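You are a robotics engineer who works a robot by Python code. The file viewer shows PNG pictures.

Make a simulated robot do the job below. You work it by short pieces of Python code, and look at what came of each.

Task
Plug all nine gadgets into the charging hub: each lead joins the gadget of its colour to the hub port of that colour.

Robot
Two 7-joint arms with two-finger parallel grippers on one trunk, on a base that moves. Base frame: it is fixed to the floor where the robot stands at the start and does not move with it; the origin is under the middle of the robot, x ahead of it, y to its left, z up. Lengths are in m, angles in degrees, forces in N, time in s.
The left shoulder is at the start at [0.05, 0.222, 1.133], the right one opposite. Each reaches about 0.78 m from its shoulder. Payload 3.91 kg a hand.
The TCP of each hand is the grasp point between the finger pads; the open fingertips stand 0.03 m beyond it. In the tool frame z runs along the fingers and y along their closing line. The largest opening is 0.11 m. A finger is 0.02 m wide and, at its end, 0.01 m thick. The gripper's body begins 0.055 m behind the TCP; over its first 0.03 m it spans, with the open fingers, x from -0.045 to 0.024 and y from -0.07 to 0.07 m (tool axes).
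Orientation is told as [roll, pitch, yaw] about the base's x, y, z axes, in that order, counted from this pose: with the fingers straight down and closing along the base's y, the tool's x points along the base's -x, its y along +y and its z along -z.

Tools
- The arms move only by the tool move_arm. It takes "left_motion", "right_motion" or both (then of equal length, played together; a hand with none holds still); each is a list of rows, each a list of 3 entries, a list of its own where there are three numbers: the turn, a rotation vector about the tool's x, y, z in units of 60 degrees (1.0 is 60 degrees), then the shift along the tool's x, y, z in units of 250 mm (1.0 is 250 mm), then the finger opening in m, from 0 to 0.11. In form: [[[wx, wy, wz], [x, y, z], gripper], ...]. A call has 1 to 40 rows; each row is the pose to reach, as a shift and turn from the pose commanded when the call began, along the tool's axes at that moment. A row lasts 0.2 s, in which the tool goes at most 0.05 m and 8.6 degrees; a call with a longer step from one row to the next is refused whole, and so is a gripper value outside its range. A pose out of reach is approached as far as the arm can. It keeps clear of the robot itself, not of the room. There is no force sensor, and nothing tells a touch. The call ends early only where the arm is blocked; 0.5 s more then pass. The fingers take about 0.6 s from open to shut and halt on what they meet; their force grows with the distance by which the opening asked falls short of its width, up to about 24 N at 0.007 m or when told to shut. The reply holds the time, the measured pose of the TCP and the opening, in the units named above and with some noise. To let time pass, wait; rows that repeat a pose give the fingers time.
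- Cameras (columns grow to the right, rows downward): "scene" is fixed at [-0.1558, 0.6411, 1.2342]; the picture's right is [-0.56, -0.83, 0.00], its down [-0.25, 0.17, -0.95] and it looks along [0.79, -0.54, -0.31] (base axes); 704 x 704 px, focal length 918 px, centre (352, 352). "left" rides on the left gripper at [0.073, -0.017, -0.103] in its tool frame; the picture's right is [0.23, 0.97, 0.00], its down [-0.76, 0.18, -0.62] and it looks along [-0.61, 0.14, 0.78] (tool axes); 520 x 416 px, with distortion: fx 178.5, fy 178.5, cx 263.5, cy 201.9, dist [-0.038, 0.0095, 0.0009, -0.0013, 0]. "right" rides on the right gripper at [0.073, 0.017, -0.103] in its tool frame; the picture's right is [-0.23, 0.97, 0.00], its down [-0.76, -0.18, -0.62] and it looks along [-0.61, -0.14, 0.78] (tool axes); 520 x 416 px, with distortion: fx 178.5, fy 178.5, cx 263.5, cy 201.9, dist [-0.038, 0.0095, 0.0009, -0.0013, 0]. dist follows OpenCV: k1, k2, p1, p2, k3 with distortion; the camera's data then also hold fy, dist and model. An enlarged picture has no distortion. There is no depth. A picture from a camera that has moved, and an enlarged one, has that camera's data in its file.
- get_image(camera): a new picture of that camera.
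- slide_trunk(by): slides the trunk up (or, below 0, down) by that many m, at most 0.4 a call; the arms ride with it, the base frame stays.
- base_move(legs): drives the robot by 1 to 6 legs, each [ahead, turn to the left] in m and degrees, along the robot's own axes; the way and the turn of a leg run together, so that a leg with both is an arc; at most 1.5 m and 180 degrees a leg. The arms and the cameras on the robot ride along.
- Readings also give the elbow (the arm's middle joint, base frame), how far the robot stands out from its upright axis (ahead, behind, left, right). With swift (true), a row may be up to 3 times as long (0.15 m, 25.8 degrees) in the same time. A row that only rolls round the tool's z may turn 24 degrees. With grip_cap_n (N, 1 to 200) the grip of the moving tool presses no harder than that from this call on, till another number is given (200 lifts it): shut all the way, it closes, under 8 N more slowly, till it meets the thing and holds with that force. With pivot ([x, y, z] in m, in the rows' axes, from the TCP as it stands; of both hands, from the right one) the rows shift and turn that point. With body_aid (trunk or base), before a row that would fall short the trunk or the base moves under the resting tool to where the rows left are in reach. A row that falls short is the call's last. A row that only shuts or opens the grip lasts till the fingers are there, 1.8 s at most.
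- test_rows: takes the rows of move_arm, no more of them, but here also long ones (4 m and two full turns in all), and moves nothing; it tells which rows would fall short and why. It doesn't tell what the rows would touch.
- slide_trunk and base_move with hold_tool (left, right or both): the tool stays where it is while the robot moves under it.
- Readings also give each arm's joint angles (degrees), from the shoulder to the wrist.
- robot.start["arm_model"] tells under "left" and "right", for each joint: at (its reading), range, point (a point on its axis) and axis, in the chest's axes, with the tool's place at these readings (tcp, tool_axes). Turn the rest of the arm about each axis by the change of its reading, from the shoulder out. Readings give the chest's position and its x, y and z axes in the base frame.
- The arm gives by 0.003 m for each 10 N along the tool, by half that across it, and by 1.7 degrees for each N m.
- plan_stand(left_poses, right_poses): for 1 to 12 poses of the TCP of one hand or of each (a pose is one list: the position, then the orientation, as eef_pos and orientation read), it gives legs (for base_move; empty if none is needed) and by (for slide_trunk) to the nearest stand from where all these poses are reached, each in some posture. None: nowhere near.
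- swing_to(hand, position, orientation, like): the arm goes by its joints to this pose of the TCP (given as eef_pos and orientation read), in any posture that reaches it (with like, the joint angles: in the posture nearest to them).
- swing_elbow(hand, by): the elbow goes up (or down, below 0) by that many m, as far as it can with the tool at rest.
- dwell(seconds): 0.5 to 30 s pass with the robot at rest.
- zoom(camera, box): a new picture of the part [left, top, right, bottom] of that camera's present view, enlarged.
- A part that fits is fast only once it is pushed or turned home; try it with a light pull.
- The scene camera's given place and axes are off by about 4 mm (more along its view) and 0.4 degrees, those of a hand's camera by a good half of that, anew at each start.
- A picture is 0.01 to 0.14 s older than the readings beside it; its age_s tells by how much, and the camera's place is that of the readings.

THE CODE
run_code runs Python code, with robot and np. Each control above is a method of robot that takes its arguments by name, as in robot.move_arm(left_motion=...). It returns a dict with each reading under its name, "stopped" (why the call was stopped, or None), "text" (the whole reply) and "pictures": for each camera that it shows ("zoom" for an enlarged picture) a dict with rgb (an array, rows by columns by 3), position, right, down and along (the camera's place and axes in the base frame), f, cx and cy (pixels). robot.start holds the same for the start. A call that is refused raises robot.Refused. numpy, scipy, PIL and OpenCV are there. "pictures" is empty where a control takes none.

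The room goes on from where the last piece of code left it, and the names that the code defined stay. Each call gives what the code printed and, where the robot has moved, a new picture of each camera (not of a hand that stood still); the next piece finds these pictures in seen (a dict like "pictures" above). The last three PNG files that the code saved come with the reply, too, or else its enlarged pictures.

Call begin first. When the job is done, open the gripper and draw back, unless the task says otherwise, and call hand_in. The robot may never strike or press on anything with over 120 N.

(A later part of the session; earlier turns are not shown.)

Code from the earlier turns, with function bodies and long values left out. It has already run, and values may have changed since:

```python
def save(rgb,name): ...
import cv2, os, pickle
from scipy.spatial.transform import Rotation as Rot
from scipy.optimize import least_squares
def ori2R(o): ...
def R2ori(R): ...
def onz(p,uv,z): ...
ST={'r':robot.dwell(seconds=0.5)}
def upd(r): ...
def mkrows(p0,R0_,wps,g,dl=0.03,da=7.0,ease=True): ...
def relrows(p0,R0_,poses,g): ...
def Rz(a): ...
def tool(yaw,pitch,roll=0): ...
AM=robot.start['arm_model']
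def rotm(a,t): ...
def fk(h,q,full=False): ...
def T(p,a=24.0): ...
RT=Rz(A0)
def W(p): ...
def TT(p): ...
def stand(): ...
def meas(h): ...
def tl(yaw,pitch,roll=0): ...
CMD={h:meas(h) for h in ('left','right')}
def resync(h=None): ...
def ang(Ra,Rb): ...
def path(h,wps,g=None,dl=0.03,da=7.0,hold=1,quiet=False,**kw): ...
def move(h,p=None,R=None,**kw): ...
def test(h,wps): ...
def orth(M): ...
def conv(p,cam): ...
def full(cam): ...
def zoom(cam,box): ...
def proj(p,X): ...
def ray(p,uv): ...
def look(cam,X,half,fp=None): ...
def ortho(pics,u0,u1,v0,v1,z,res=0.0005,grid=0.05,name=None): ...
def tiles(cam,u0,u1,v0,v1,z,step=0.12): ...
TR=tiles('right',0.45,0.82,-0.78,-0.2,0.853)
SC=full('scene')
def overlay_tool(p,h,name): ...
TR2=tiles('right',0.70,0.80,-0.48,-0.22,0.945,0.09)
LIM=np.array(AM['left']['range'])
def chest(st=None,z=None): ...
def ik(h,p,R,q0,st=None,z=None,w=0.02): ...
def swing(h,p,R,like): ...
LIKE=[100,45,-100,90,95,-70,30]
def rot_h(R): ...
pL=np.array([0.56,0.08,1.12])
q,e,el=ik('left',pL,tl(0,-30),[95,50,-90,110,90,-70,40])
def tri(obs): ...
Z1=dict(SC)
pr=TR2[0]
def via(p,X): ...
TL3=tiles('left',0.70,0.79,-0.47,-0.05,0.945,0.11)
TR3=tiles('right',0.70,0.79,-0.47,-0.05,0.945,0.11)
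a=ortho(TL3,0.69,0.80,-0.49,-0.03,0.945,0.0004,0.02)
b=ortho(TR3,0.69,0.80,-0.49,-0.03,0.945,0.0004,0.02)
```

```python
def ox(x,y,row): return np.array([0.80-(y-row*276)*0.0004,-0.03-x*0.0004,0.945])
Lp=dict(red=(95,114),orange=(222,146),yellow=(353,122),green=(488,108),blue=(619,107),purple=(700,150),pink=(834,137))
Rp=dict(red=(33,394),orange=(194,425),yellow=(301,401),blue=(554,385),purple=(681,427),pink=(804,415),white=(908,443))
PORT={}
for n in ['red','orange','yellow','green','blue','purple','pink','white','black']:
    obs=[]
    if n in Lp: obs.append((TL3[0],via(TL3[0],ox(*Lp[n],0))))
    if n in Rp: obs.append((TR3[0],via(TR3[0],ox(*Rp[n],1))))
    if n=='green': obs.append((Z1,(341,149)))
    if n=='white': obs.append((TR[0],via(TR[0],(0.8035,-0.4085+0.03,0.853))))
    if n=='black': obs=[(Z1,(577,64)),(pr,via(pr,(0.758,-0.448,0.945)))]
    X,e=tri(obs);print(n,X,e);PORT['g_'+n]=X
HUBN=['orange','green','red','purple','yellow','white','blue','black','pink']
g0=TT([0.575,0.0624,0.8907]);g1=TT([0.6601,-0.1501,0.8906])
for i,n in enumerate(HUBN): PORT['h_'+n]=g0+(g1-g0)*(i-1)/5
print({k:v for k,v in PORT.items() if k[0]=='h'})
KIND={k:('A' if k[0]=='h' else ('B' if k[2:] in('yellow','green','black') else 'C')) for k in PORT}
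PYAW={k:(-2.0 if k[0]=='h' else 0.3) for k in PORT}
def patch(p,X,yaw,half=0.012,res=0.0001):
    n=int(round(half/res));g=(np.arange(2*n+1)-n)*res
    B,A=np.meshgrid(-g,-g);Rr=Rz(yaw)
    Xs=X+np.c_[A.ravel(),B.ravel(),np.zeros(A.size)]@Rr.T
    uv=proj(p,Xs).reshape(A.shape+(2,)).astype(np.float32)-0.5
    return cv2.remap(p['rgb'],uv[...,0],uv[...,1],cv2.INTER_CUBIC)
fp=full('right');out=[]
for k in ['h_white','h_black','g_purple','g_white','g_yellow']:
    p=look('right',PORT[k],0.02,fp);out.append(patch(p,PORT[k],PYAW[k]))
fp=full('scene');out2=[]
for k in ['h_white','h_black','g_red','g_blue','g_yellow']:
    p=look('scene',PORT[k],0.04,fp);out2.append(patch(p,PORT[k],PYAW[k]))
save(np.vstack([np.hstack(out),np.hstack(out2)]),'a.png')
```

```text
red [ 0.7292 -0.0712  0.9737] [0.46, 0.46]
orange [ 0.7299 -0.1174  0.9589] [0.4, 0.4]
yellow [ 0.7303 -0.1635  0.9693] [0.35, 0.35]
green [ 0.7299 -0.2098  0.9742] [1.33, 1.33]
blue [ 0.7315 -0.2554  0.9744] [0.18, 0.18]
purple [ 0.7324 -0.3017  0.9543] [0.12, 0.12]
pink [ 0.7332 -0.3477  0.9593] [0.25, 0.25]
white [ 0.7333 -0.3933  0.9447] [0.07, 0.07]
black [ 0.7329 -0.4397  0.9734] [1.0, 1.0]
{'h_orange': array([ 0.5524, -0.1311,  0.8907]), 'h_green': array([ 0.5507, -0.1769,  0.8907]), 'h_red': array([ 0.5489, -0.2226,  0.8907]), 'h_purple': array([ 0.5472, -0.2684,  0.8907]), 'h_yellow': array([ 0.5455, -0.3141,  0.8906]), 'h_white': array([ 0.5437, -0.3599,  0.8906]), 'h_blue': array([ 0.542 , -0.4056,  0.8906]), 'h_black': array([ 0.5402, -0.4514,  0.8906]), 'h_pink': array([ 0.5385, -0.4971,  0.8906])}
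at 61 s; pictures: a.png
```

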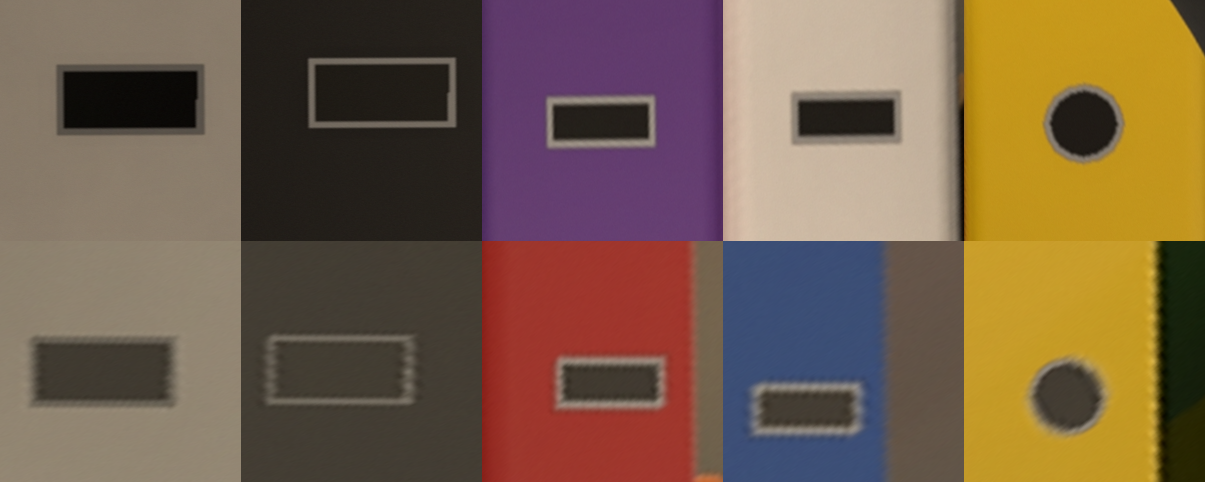

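```python
DIM={'A':(0.0057,0.0134),'C':(0.0038,0.0096),'B':(0.0067,0.0067)}
def masks(kind,res=0.0001):
    n=100;g=(np.arange(2*n+1)-n)*res;B,A=np.meshgrid(g,g)
    a,b=DIM[kind]
    d=np.hypot(A,B)-a/2 if kind=='B' else np.maximum(np.abs(A)-a/2,np.abs(B)-b/2)
    s=lambda t:np.clip(0.5-(d-t)/0.00015,0,1)
    ms=[s(0),s(0.00065)-s(0),s(0.002)-s(0.00065)]
    return [m.astype(np.float32) for m in ms]
MASK={k:masks(k) for k in DIM}
def findport(p,k,X=None,rng=0.006):
    if X is None: X=PORT[k]
    im=patch(p,X,PYAW[k],0.010+rng).astype(np.float32);ms=MASK[KIND[k]];tot=sum(ms)
    cc=lambda I,m:cv2.matchTemplate(I,m,cv2.TM_CCORR).astype(np.float64)
    im-=im.mean((0,1))
    num=0;den=0
    for c in range(3):
        I=np.ascontiguousarray(im[...,c]);s=[cc(I,m) for m in ms];S=sum(s)
        num=num+sum(si**2/m.sum() for si,m in zip(s,ms))-S**2/tot.sum()
        den=den+cc(I*I,tot)-S**2/tot.sum()
    sc=num/(den+tot.sum()*10)
    i,j=np.unravel_index(sc.argmax(),sc.shape)
    if i in(0,sc.shape[0]-1) or j in(0,sc.shape[1]-1): return None,0
    di=0.5*(sc[i-1,j]-sc[i+1,j])/(sc[i-1,j]-2*sc[i,j]+sc[i+1,j]);dj=0.5*(sc[i,j-1]-sc[i,j+1])/(sc[i,j-1]-2*sc[i,j]+sc[i,j+1])
    n=(sc.shape[0]-1)/2
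    Xn=X+Rz(PYAW[k])@np.array([-(i+di-n),-(j+dj-n),0])*0.0001
    return proj(p,Xn)[0],float(sc[i,j])
VIEWS=[]
def free_px(cam,uv):
    return 6<uv[0]<514 and 6<uv[1]<(235 if cam!='scene' else 700) if cam!='scene' else True
def collect(cam,keys=None,half=0.03,thr=0.6,store=True):
    fp=full(cam);obs={}
    for k in (keys or PORT):
        uv=proj(fp,PORT[k])[0];d=np.linalg.norm(PORT[k]-fp['C'])
        if not free_px(cam,uv) or (cam!='scene' and d>0.42): continue
        if (fp['C'][2]-PORT[k][2])/d<0.2: continue
        try: p=look(cam,PORT[k],max(half,d*0.2) if cam!='scene' else 0.05,fp)
        except robot.Refused as ex: continue
        uv,s=findport(p,k)
        if s>thr: obs[k]=np.array([(uv[0]-p['cx'])/p['f'],(uv[1]-p['cy'])/p['f'],s])
    v={k:fp[k] for k in('cam','C','R','cmd','meas')};v['obs']=obs;v['q']=ST['r'].get(cam+'_joint angles')
    if store: VIEWS.append(v)
    print(cam,len(obs),{k:round(o[2],2) for k,o in obs.items()});return v
collect('scene');collect('left');collect('right')
move('left',[0.56,0.08,1.12],tl(0,-20),g=0.0)
for p_,R_ in [([0.56,-0.30,1.08],tl(0,-10)),([0.60,-0.42,1.06],tl(25,0)),([0.60,-0.22,1.06],tl(-25,5)),([0.55,-0.25,1.03],tl(0,-40)),([0.53,-0.38,0.99],tl(0,-45)),([0.52,-0.25,0.97],tl(10,-45)),([0.68,-0.36,1.06],tl(0,-45)),([0.68,-0.2,1.06],tl(-10,-45)),([0.60,-0.33,1.08],tl(50,-15,)),([0.58,-0.33,1.1],tl(0,-15,15))]:
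    move('right',p_,R_,g=0.0,hold=2)
    if not ST['ok']: break
    collect('right')
```

```text
scene 14 {'g_red': np.float64(0.83), 'g_yellow': np.float64(0.93), 'g_green': np.float64(0.68), 'g_blue': np.float64(0.76), 'g_pink': np.float64(0.92), 'h_orange': np.float64(0.94), 'h_green': np.float64(0.84), 'h_red': np.float64(0.85), 'h_purple': np.float64(0.85), 'h_yellow': np.float64(0.95), 'h_white': np.float64(0.96), 'h_blue': np.float64(0.84), 'h_black': np.float64(0.74), 'h_pink': np.float64(0.95)}
left 8 {'g_red': np.float64(0.81), 'g_orange': np.float64(0.88), 'g_yellow': np.float64(0.93), 'g_green': np.float64(0.75), 'g_blue': np.float64(0.75), 'g_purple': np.float64(0.7), 'g_pink': np.float64(0.88), 'h_orange': np.float64(0.94)}
right 12 {'g_red': np.float64(0.69), 'g_orange': np.float64(0.82), 'g_yellow': np.float64(0.91), 'g_blue': np.float64(0.8), 'g_purple': np.float64(0.8), 'g_pink': np.float64(0.91), 'g_white': np.float64(0.93), 'h_yellow': np.float64(0.94), 'h_white': np.float64(0.97), 'h_blue': np.float64(0.87), 'h_black': np.float64(0.77), 'h_pink': np.float64(0.95)}
left at [0.5613 0.0828 1.1208] err mm [1.3 2.8 0.8] deg [ 0.19 -0.   -0.13] gap 0.0003 q [100.1, 53.3, -82.4, 118.5, 84.7, -92.5, 64.3]
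right at [ 0.5583 -0.3003  1.0825] err mm [-1.7 -0.3  2.5] deg [-0.1  -0.4   0.18] gap 0.0001 q [101.6, 49.7, -91.4, 113.6, 90.6, -89.3, 63.7]
right 12 {'g_red': np.float64(0.63), 'g_orange': np.float64(0.8), 'g_yellow': np.float64(0.9), 'g_green': np.float64(0.7), 'g_blue': np.float64(0.73), 'g_black': np.float64(0.61), 'h_orange': np.float64(0.91), 'h_green': np.float64(0.82), 'h_white': np.float64(0.96), 'h_blue': np.float64(0.86), 'h_black': np.float64(0.76), 'h_pink': np.float64(0.94)}
right at [ 0.5991 -0.4215  1.0604] err mm [-0.9 -1.5  0.4] deg [-0.22  0.01  0.1 ] gap 0.0001 q [99.9, 56.7, -94.4, 92.8, 95.6, -93.7, 11.0]
right 9 {'h_orange': np.float64(0.89), 'h_green': np.float64(0.76), 'h_red': np.float64(0.85), 'h_purple': np.float64(0.85), 'h_yellow': np.float64(0.94), 'h_white': np.float64(0.97), 'h_blue': np.float64(0.87), 'h_black': np.float64(0.79), 'h_pink': np.float64(0.94)}
right at [ 0.6014 -0.2195  1.0587] err mm [ 1.4  0.5 -1.3] deg [-0.27  0.13  0.13] gap 0.0001 q [100.3, 28.1, -95.4, 86.1, 104.0, -91.0, 82.6]
right 12 {'g_red': np.float64(0.73), 'g_orange': np.float64(0.86), 'g_yellow': np.float64(0.91), 'g_green': np.float64(0.74), 'h_orange': np.float64(0.92), 'h_green': np.float64(0.83), 'h_red': np.float64(0.89), 'h_purple': np.float64(0.87), 'h_yellow': np.float64(0.94), 'h_white': np.float64(0.96), 'h_blue': np.float64(0.84), 'h_black': np.float64(0.72)}
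right at [ 0.549  -0.2495  1.0306] err mm [-1.   0.5  0.6] deg [-0.15 -0.1   0.37] gap 0.0001 q [101.0, 44.1, -107.8, 134.3, 47.9, -79.7, 97.2]
right 14 {'g_red': np.float64(0.61), 'g_orange': np.float64(0.81), 'g_yellow': np.float64(0.89), 'g_pink': np.float64(0.87), 'g_white': np.float64(0.9), 'h_orange': np.float64(0.91), 'h_green': np.float64(0.83), 'h_red': np.float64(0.91), 'h_purple': np.float64(0.88), 'h_yellow': np.float64(0.95), 'h_white': np.float64(0.96), 'h_blue': np.float64(0.85), 'h_black': np.float64(0.77), 'h_pink': np.float64(0.95)}
right at [ 0.5304 -0.382   0.9896] err mm [ 0.4 -2.  -0.4] deg [-0.07  0.2   0.33] gap 0.0001 q [102.4, 77.6, -122.9, 140.6, 29.0, -61.0, 82.2]
right 8 {'h_green': np.float64(0.65), 'h_red': np.float64(0.84), 'h_purple': np.float64(0.86), 'h_yellow': np.float64(0.95), 'h_white': np.float64(0.97), 'h_blue': np.float64(0.89), 'h_black': np.float64(0.81), 'h_pink': np.float64(0.95)}
right at [ 0.52   -0.2524  0.9695] err mm [-0.  -2.4 -0.5] deg [-0.31  0.15 -0.08] gap 0.0001 q [90.7, 49.0, -116.1, 139.9, 23.4, -74.1, 97.3]
right 8 {'h_orange': np.float64(0.88), 'h_green': np.float64(0.81), 'h_red': np.float64(0.89), 'h_purple': np.float64(0.89), 'h_yellow': np.float64(0.95), 'h_white': np.float64(0.96), 'h_blue': np.float64(0.82), 'h_black': np.float64(0.72)}
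right at [ 0.6822 -0.3597  1.0603] err mm [2.2 0.3 0.3] deg [-0.14  0.2   0.06] gap 0.0001 q [106.8, 55.1, -111.9, 109.3, 54.6, -56.0, 68.4]
right 7 {'g_yellow': np.float64(0.91), 'g_green': np.float64(0.69), 'g_blue': np.float64(0.77), 'g_purple': np.float64(0.79), 'g_pink': np.float64(0.91), 'g_white': np.float64(0.94), 'g_black': np.float64(0.73)}
right at [ 0.6799 -0.1978  1.0589] err mm [-0.1  2.2 -1.1] deg [-0.09  0.32  0.06] gap 0.0001 q [102.0, 24.1, -105.8, 100.9, 53.1, -77.2, 94.8]
right 8 {'g_red': np.float64(0.76), 'g_orange': np.float64(0.88), 'g_yellow': np.float64(0.93), 'g_green': np.float64(0.79), 'g_blue': np.float64(0.79), 'g_purple': np.float64(0.78), 'g_pink': np.float64(0.9), 'g_white': np.float64(0.91)}
right at [ 0.5996 -0.3293  1.0813] err mm [-0.4  0.7  1.3] deg [ 0.29 -0.12  0.13] gap 0.0001 q [108.6, 54.5, -102.0, 102.8, 102.0, -75.6, -3.0]
right 11 {'g_orange': np.float64(0.82), 'g_purple': np.float64(0.77), 'g_pink': np.float64(0.91), 'g_white': np.float64(0.93), 'g_black': np.float64(0.7), 'h_orange': np.float64(0.9), 'h_green': np.float64(0.81), 'h_red': np.float64(0.87), 'h_purple': np.float64(0.87), 'h_yellow': np.float64(0.95), 'h_white': np.float64(0.97)}
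right at [ 0.5801 -0.33    1.1011] err mm [0.1 0.  1.1] deg [-0.39 -0.    0.2 ] gap 0.0001 q [114.0, 60.0, -104.1, 110.8, 101.9, -71.3, 47.6]
right 15 {'g_red': np.float64(0.65), 'g_orange': np.float64(0.79), 'g_yellow': np.float64(0.9), 'g_green': np.float64(0.68), 'g_blue': np.float64(0.73), 'g_white': np.float64(0.93), 'g_black': np.float64(0.64), 'h_orange': np.float64(0.91), 'h_green': np.float64(0.81), 'h_red': np.float64(0.87), 'h_yellow': np.float64(0.82), 'h_white': np.float64(0.92), 'h_blue': np.float64(0.86), 'h_black': np.float64(0.76), 'h_pink': np.float64(0.95)}
at 81 s; pictures: scene, right, left, 333_zoom.png, 334_zoom.png, 335_zoom.png
```

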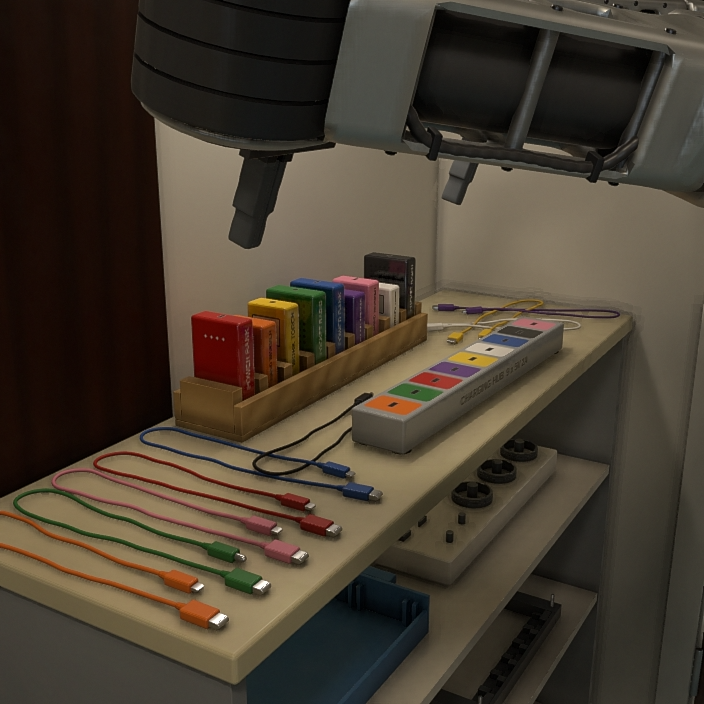

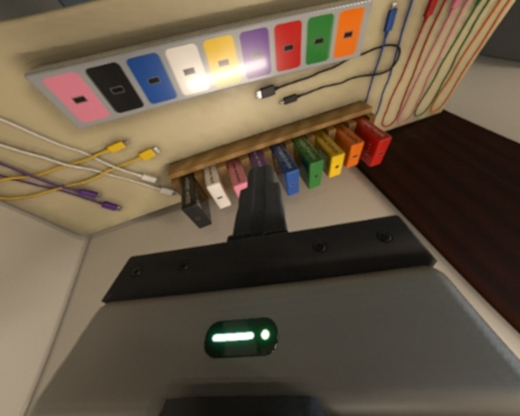

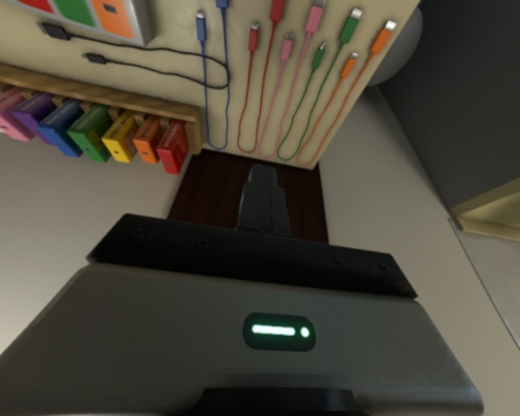

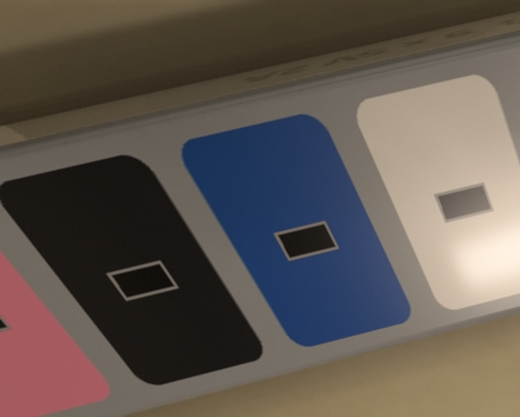

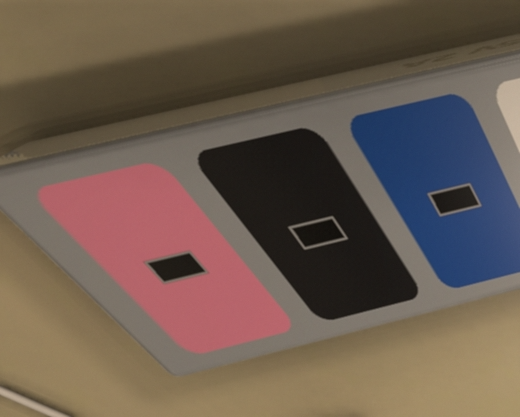

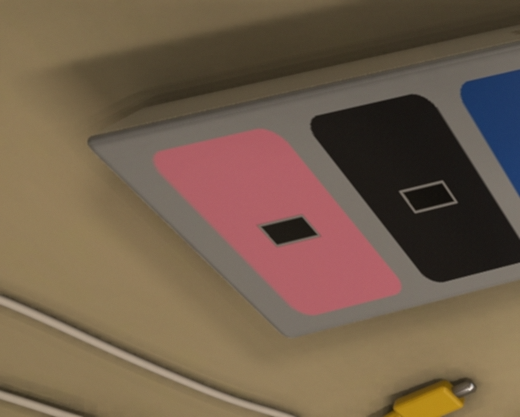

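```python
def tiny(): save(np.zeros((8,8,3)),'t.png')
_pr=print
def collect(cam,keys=None,half=0.03,thr=0.58,store=True):
    fp=full(cam);obs={}
    for k in (keys or PORT):
        uv=proj(fp,PORT[k])[0];d=np.linalg.norm(PORT[k]-fp['C'])
        if not free_px(cam,uv) or (cam!='scene' and d>0.42): continue
        if (fp['C'][2]-PORT[k][2])/d<0.2: continue
        try: p=look(cam,PORT[k],max(half,d*0.2) if cam!='scene' else 0.05,fp)
        except robot.Refused as ex: continue
        uv,s=findport(p,k)
        if s>thr: obs[k]=np.array([(uv[0]-p['cx'])/p['f'],(uv[1]-p['cy'])/p['f'],s])
    v={k:fp[k] for k in('cam','C','R','cmd','meas')};v['obs']=obs;v['q']=ST['r'].get(cam+'_joint angles')
    if store: VIEWS.append(v)
    print(cam,len(obs),end='; ');return v
move('right',[0.56,-0.5,1.12],tl(0,-20),quiet=True);collect('right')
for p_,R_ in [([0.56,-0.12,1.08],tl(0,-10)),([0.57,-0.2,1.07],tl(-25,-10)),([0.58,-0.10,1.06],tl(25,0)),([0.60,-0.08,1.06],tl(-50,0)),([0.55,-0.2,1.03],tl(0,-40)),([0.53,-0.25,0.98],tl(0,-45)),([0.52,-0.14,0.97],tl(-10,-45)),([0.68,-0.10,1.06],tl(0,-45)),([0.68,-0.22,1.06],tl(-10,-45)),([0.58,-0.12,1.1],tl(0,-15,-15)),([0.60,-0.02,1.05],tl(0,20))]:
    move('left',p_,R_,g=0.0,hold=2,quiet=True)
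    if not ST['ok']: break
    collect('left')
def rv(x): return Rot.from_rotvec(x).as_matrix()
KEYS=list(PORT)
def BA(views,sp=0.0007,sa=0.15):
    nv=len(views)
    def unpack(x):
        X=x[:54].reshape(18,3);M={'left':x[54:60],'right':x[60:66]};D=x[66:].reshape(nv,6);return X,M,D
    def campose(v,M,d):
        if v['cam']=='scene': return v['C']+d[:3],rv(d[3:])@v['R']
        m=M[v['cam']];C=v['C']+v['R']@m[:3];R=v['R']@rv(m[3:]);P=v['meas'][v['cam']][0]
        return P+rv(d[3:])@(C-P)+d[:3],rv(d[3:])@R
    def f(x):
        X,M,D=unpack(x);r=[]
        for v,d in zip(views,D):
            C,R=campose(v,M,d)
            for k,o in v['obs'].items():
                Y=R.T@(X[KEYS.index(k)]-C);e=(Y[:2]/Y[2]-o[:2])*Y[2]/0.0001;r+=list(e/np.sqrt(1+np.abs(e)/3))
            r+=list(d[:3]/(0.005 if v['cam']=='scene' else sp))+list(np.degrees(d[3:])/(0.4 if v['cam']=='scene' else sa))
        for m in M.values(): r+=list(m[:3]/0.0025)+list(np.degrees(m[3:])/0.25)
        return np.array(r)
    x0=np.r_[np.array([PORT[k] for k in KEYS]).ravel(),np.zeros(12+6*nv)]
    s=least_squares(f,x0,x_scale=0.001);X,M,D=unpack(s.x)
    return X,M,D,[campose(v,M,d) for v,d in zip(views,D)]
X,M,D,CP=BA(VIEWS)
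print();print({k:X[i] for i,k in enumerate(KEYS)})
for h in M: print(h,M[h][:3]*1000,np.degrees(M[h][3:]))
for v,d,(C,R) in zip(VIEWS,D,CP):
    es=[]
    for k,o in v['obs'].items():
        Y=R.T@(X[KEYS.index(k)]-C);es.append(np.linalg.norm((Y[:2]/Y[2]-o[:2])*Y[2])*1000)
    h=v['cam'];s=''
    if h!='scene': s='true-cmd %s %s'%(((v['meas'][h][0]+d[:3]-v['cmd'][h][0])*1000).round(1),np.degrees(Rot.from_matrix(rv(d[3:])@v['meas'][h][1]@v['cmd'][h][1].T).as_rotvec()).round(2))
    print(h,len(es),'res %.2f %.2f'%(np.median(es),max(es)),'true-meas',(d[:3]*1000).round(1),np.degrees(d[3:]).round(2),s)
tiny()
```

```text
right 8; left 9; left 12; left 8; left 7; left 10; left 7; left 6; left 6; left 8; left 10; left 6; 
{'g_red': array([ 0.7275, -0.0695,  0.9728]), 'g_orange': array([ 0.7283, -0.1154,  0.9578]), 'g_yellow': array([ 0.7289, -0.1614,  0.9678]), 'g_green': array([ 0.7295, -0.2074,  0.9728]), 'g_blue': array([ 0.7302, -0.2533,  0.9726]), 'g_purple': array([ 0.7309, -0.2992,  0.9526]), 'g_pink': array([ 0.7315, -0.3452,  0.9576]), 'g_white': array([ 0.7322, -0.3911,  0.9426]), 'g_black': array([ 0.733 , -0.4371,  0.9724]), 'h_orange': array([ 0.5521, -0.1282,  0.8897]), 'h_green': array([ 0.5507, -0.1741,  0.8897]), 'h_red': array([ 0.5492, -0.2201,  0.8896]), 'h_purple': array([ 0.5478, -0.266 ,  0.8895]), 'h_yellow': array([ 0.5463, -0.312 ,  0.8896]), 'h_white': array([ 0.5449, -0.3579,  0.8894]), 'h_blue': array([ 0.5435, -0.4038,  0.8894]), 'h_black': array([ 0.542 , -0.4498,  0.8893]), 'h_pink': array([ 0.5406, -0.4958,  0.8893])}
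left [ 1.5167 -2.1803 -0.5686] [0.0654 0.0793 0.1079]
right [ 0.3865 -2.5022 -0.6072] [-0.0619  0.1266  0.1499]
scene 14 res 0.02 0.09 true-meas [ 0.   1.2 -3.3] [-0.11 -0.06  0.07] 
left 8 res 0.02 0.05 true-meas [ 0.6  0.4 -0.3] [ 0.01 -0.04  0.09] true-cmd [-2.4  2.8 -0.9] [-0.09  0.06  0.07]
right 12 res 0.02 0.06 true-meas [ 0.7  0.6 -1.1] [ 0.04  0.02 -0.04] true-cmd [ 0.2  0.7 -0.4] [-0.06 -0.08  0.35]
right 12 res 0.02 0.04 true-meas [0.2 1.  0.6] [-0.01  0.02  0.01] true-cmd [-1.5  0.6  3.1] [-0.1  -0.38  0.2 ]
right 9 res 0.02 0.05 true-meas [-0.7 -0.9 -0.4] [-0.03  0.07 -0.01] true-cmd [-1.5 -2.5 -0. ] [-0.26  0.08  0.09]
right 12 res 0.02 0.06 true-meas [-0.4  0.7  0.4] [ 0.05 -0.   -0.06] true-cmd [ 1.   1.2 -0.9] [-0.22  0.12  0.06]
right 14 res 0.02 0.07 true-meas [ 0.7 -0.3  1.2] [-0.07 -0.07 -0.1 ] true-cmd [-0.3  0.2  1.8] [-0.22 -0.17  0.27]
right 8 res 0.01 0.02 true-meas [ 0.7 -0.7  0.1] [ 0.   -0.06 -0.07] true-cmd [ 1.1 -2.7 -0.3] [-0.07  0.14  0.26]
right 8 res 0.01 0.04 true-meas [0.9 0.3 0.2] [-0.03 -0.06 -0.07] true-cmd [ 0.8 -2.1 -0.3] [-0.35  0.09 -0.16]
right 7 res 0.03 0.03 true-meas [-0.5  0.2 -0.1] [ 0.09  0.05 -0.  ] true-cmd [1.7 0.6 0.2] [-0.05  0.25  0.06]
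right 8 res 0.02 0.04 true-meas [-0.1 -0.  -0.1] [-0.07  0.01  0.11] true-cmd [-0.1  2.2 -1.2] [-0.16  0.33  0.17]
right 11 res 0.02 0.05 true-meas [ 0.6 -0.8 -0.6] [ 0.01 -0.06 -0.02] true-cmd [ 0.3 -0.1  0.7] [ 0.3  -0.18  0.11]
right 15 res 0.04 0.16 true-meas [-0.8 -0.7  0.7] [ 0.08 -0.04  0.14] true-cmd [-0.7 -0.6  1.8] [-0.31 -0.04  0.34]
right 8 res 0.03 0.18 true-meas [-0.5  0.6  0.1] [0.07 0.01 0.03] true-cmd [-0.6  1.5 -0.9] [-0.03 -0.19  0.29]
left 9 res 0.02 0.08 true-meas [-0.  -0.  -0.7] [-0.01  0.01  0.01] true-cmd [ 1.1  1.5 -2.8] [-0.1   0.01  0.19]
left 12 res 0.02 0.12 true-meas [ 0.  -0.5 -0.7] [ 0.05 -0.01 -0.06] true-cmd [ 1.5  1.9 -1.5] [-0.09  0.17 -0.09]
left 8 res 0.03 0.09 true-meas [-0.6 -0.3 -0.2] [ 0.05 -0.01  0.08] true-cmd [-2.   0.8 -0.1] [ 0.1  -0.11  0.18]
left 7 res 0.04 0.11 true-meas [-0.5 -0.4  0.7] [-0.04 -0.04  0.04] true-cmd [-0.8  1.1 -0.1] [-0.1   0.18 -0.26]
left 10 res 0.02 0.08 true-meas [ 0.1 -0.8  0.1] [ 0.    0.04 -0.09] true-cmd [ 3.1  0.8 -1.5] [ 0.08  0.14 -0.22]
left 7 res 0.01 0.01 true-meas [-0.7 -0.6  0.1] [-0.03  0.04 -0.04] true-cmd [-1.   2.2 -1.9] [ 0.11 -0.05  0.2 ]
left 6 res 0.01 0.02 true-meas [-0.5  0.3 -0. ] [-0.04  0.03 -0.03] true-cmd [-2.1  2.4  0.7] [ 0.01 -0.08 -0.06]
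left 6 res 0.02 0.03 true-meas [-1.2  0.3 -0.4] [ 0.03  0.09 -0.04] true-cmd [-1.4  1.4  1.5] [-0.04  0.29 -0.01]
left 8 res 0.02 0.03 true-meas [0.9 1.2 0.3] [ 0.03 -0.08 -0.  ] true-cmd [ 0.2 -0.1  0.1] [ 0.06  0.12 -0.  ]
left 10 res 0.03 0.06 true-meas [0.9 0.5 0.3] [ 0.02  0.02 -0.03] true-cmd [ 0.2 -0.4 -1.7] [ 0.12  0.22 -0.  ]
left 6 res 0.01 0.03 true-meas [ 0.1 -0.1 -0.2] [ 0.06 -0.03 -0.02] true-cmd [-2.   0.  -0.3] [ 0.06 -0.03 -0.02]
at 102 s; pictures: scene, right, left, t.png
```

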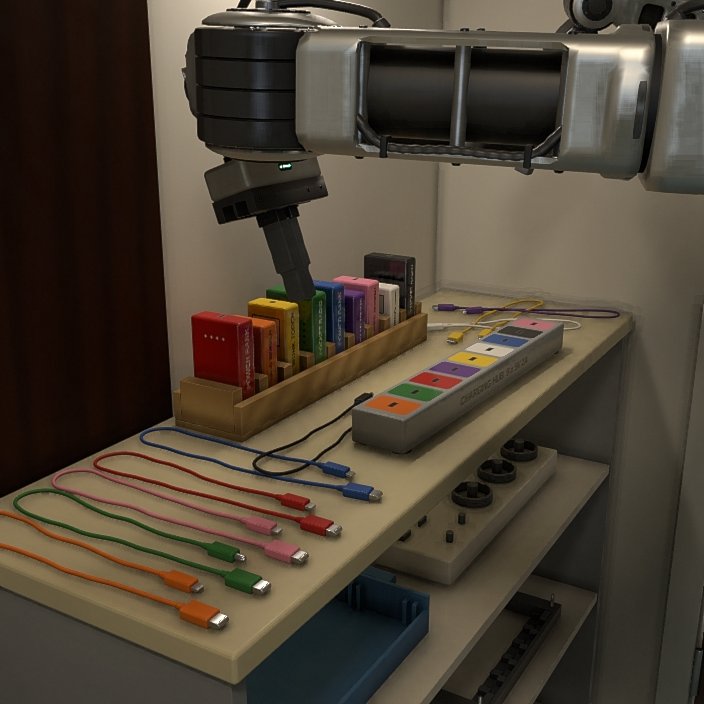

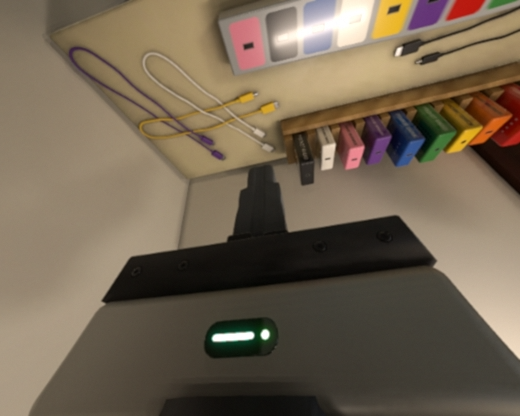

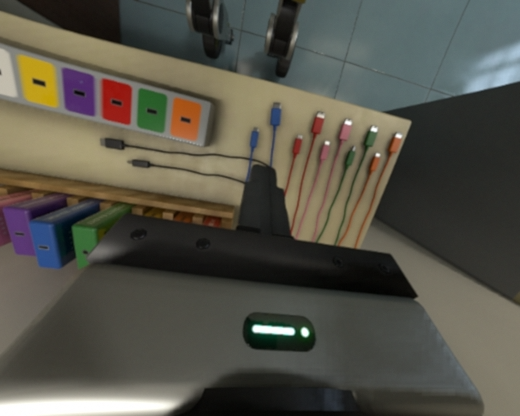

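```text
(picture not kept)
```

```python
for i,k in enumerate(KEYS): PORT[k]=X[i].copy()
PYAW={k:(-1.8 if k[0]=='h' else 0.85) for k in PORT}
MOUNT={h:M[h].copy() for h in M}; SCP=CP[0]
PORT0={k:v.copy() for k,v in PORT.items()}
pickle.dump(dict(PORT=PORT,MOUNT=MOUNT,SCP=SCP,VIEWS=VIEWS),open('cal.pkl','wb'))
# nominal mount from all views
HC={}
for h in ('left','right'):
    vs=[v for v in VIEWS if v['cam']==h]
    t=np.mean([v['meas'][h][1].T@(v['C']-v['meas'][h][0]) for v in vs],0);Rm=orth(np.mean([v['meas'][h][1].T@v['R'] for v in vs],0))
    print(h,t,np.std([v['meas'][h][1].T@(v['C']-v['meas'][h][0]) for v in vs],0)*1000)
    HC[h]=(t+Rm@MOUNT[h][:3],Rm@rv(MOUNT[h][3:]));print(HC[h])
FIX={}
def conv(p,cam):
    d=dict(cam=cam,rgb=np.asarray(p['rgb']),f=p['f'],cx=p['cx'],cy=p['cy'],dist=p.get('dist'),t=ST['r']['time_s'])
    if cam=='scene': d['C'],d['R']=SCP
    elif cam in FIX and FIX[cam][0]==ST['r']['time_s']: d['C'],d['R']=FIX[cam][1:]
    else:
        C=TT(p['position']);R=RT.T@orth(np.array([p['right'],p['down'],p['along']]).T);m=MOUNT[cam]
        d['C'],d['R']=C+R@m[:3],R@rv(m[3:])
    d['cmd']={k:(v[0].copy(),v[1].copy()) for k,v in CMD.items()}; d['meas']={k:meas(k) for k in CMD}
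    if cam!='scene':
        Rt=d['R']@HC[cam][1].T;d['tool']=(d['C']-Rt@HC[cam][0],Rt)
    return d
def localize(cam,keys=None,nmax=6,verbose=True):
    FIX.pop(cam,None);fp=full(cam)
    ks=[k for k in (keys or PORT) if k not in USED]
    cand=[]
    for k in ks:
        uv=proj(fp,PORT[k])[0];d=np.linalg.norm(PORT[k]-fp['C'])
        if free_px(cam,uv) and d<0.45 and (fp['C'][2]-PORT[k][2])/d>0.17: cand.append((d,k))
    cand.sort();obs={}
    for d,k in cand:
        if len(obs)>=nmax: break
        try: p=look(cam,PORT[k],max(0.03,d*0.2),fp)
        except robot.Refused: continue
        uv,s=findport(p,k,rng=0.005)
        if s>0.62: obs[k]=np.array([(uv[0]-p['cx'])/p['f'],(uv[1]-p['cy'])/p['f']])
    P=fp['tool'][0]
    def pose(d): return P+rv(d[3:])@(fp['C']-P)+d[:3],rv(d[3:])@fp['R']
    def res(d):
        C,R=pose(d);r=[]
        for k,o in obs.items():
            Y=R.T@(PORT[k]-C);r+=list((Y[:2]/Y[2]-o)*Y[2]/0.00006)
        return np.array(r)
    def f(d):
        e=res(d);return np.r_[e/np.sqrt(1+np.abs(e)/2),d[:3]/0.0008,np.degrees(d[3:])/0.08]
    s=least_squares(f,np.zeros(6),x_scale=0.001);FIX[cam]=(ST['r']['time_s'],)+pose(s.x)
    if verbose: print('loc',cam,(s.x[:3]*1000).round(1),np.degrees(s.x[3:]).round(2),{k:round(float(e),2) for k,e in zip(obs,np.linalg.norm(res(s.x).reshape(-1,2),axis=1)*0.06)})
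    return obs
USED=set()
move('left',[0.53,-0.05,0.99],tl(0,5),g=0.11,hold=3);localize('left')
pA=look('left',[0.53,-0.012,0.856],0.05);pS=look('scene',[0.53,-0.012,0.856],0.05)
def up(rgb,k=2): return cv2.resize(rgb,None,fx=k,fy=k,interpolation=cv2.INTER_CUBIC)
save(up(pA['rgb']),'a.png');save(pS['rgb'],'b.png')
```

```text
left [ 0.0734 -0.0172 -0.1032] [0.9882 0.8272 0.7808]
(array([ 0.0757, -0.0162, -0.1023]), array([[ 0.227 , -0.7628, -0.6055],
       [ 0.9739,  0.176 ,  0.1434],
       [-0.0028, -0.6222,  0.7829]]))
right [ 0.0736  0.0171 -0.1022] [1.0853 0.7906 1.0294]
(array([ 0.0758,  0.0181, -0.1011]), array([[-0.2274, -0.7606, -0.608 ],
       [ 0.9738, -0.18  , -0.1391],
       [-0.0036, -0.6237,  0.7816]]))
left at [ 0.5305 -0.0483  0.9893] err mm [ 0.5  1.7 -0.7] deg [ 0.3  -0.1  -0.13] gap 0.1098 q [89.0, 26.5, -94.0, 101.4, 92.9, -87.4, 74.6]
loc left [ 1.  -0.4  0.5] [ 0.   -0.02 -0.  ] {'h_green': 0.02, 'h_red': 0.02, 'h_purple': 0.01, 'h_yellow': 0.01}
at 104 s; pictures: scene, left, a.png, b.png
```

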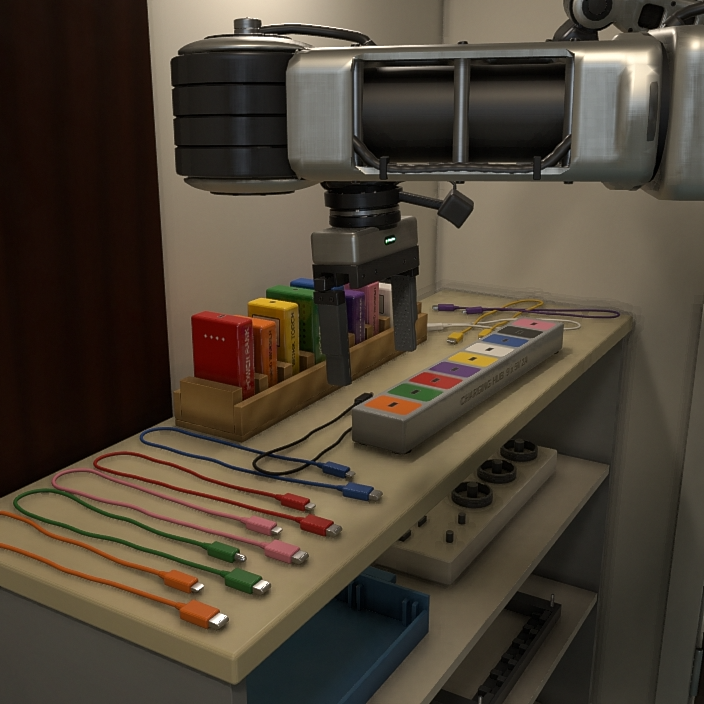

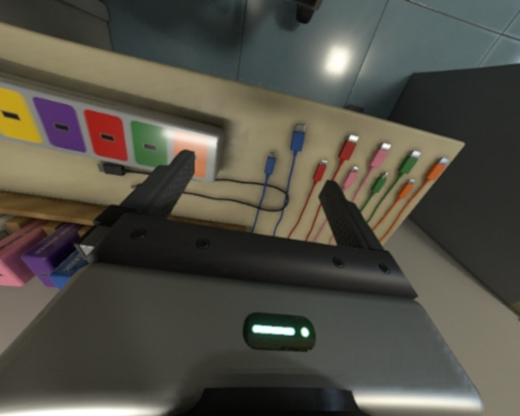

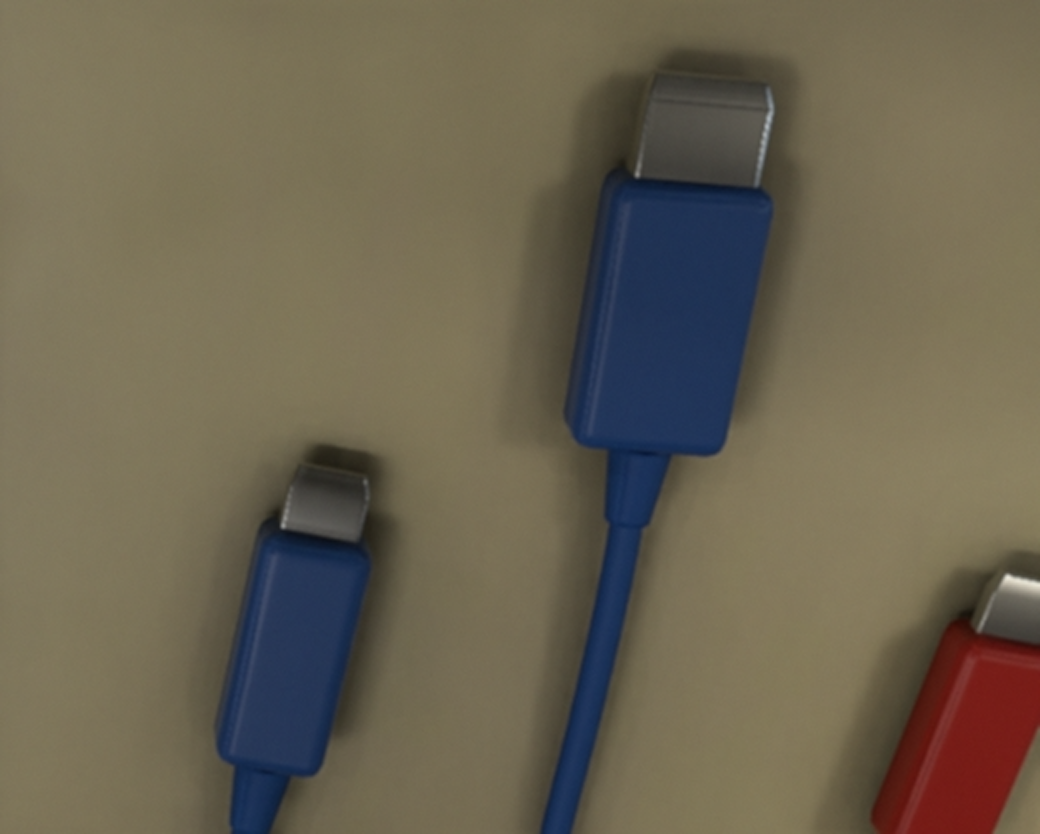

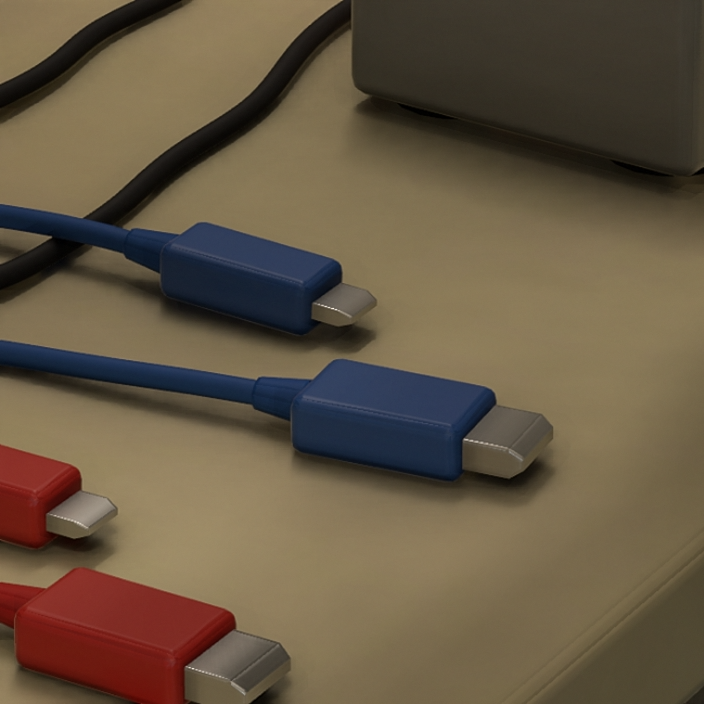

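```python
def t2(a,b): return tri([(pA,(a[0]/2,a[1]/2)),(pS,b)])
for n,a,b in [('A cham near',(771,109),(508,447)),('A cham far',(651,100),(543,414)),('A front near',(767,83),(523,456)),('A front far',(659,72),(553,428)),('A relief end',(628,523),(256,394)),
              ('C cham near',(369,498),(340,308)),('C cham far',(292,490),(365,289)),('C front near',(364,472),(355,315)),('C front far',(303,465),(376,299))]:
    print(n,t2(a,b))
o=ortho([pA],0.48,0.59,-0.05,0.03,0.8565,0.000125,0.01,'a.png')
p1=look('scene',[0.615,-0.01,0.852],0.05);p2=look('scene',[0.64,-0.62,0.852],0.11)
fp=full('right');q1=look('right',[0.645,-0.59,0.852],0.055,fp);q2=look('right',[0.64,-0.68,0.852],0.055,fp)
save(np.hstack([p1['rgb'],p2['rgb']]),'b.png');save(np.hstack([q2['rgb'],q1['rgb']]),'c.png')
```

```text
A cham near (array([0.4949, 0.0033, 0.8562]), [0.14, 0.14])
A cham far (array([ 0.4963, -0.0081,  0.8562]), [0.21, 0.21])
A front near (array([0.493 , 0.0025, 0.855 ]), [0.13, 0.13])
A front far (array([ 0.4942, -0.0077,  0.8547]), [0.0, 0.0])
A relief end (array([0.5364, 0.0036, 0.8537]), [0.02, 0.02])
C cham near (array([ 0.5392, -0.0237,  0.8554]), [0.08, 0.08])
C cham far (array([ 0.54  , -0.0316,  0.8552]), [0.09, 0.09])
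C front near (array([ 0.5371, -0.0247,  0.8544]), [0.19, 0.19])
C front far (array([ 0.5376, -0.031 ,  0.8544]), [0.02, 0.02])
at 104 s; pictures: a.png, b.png, c.png
```

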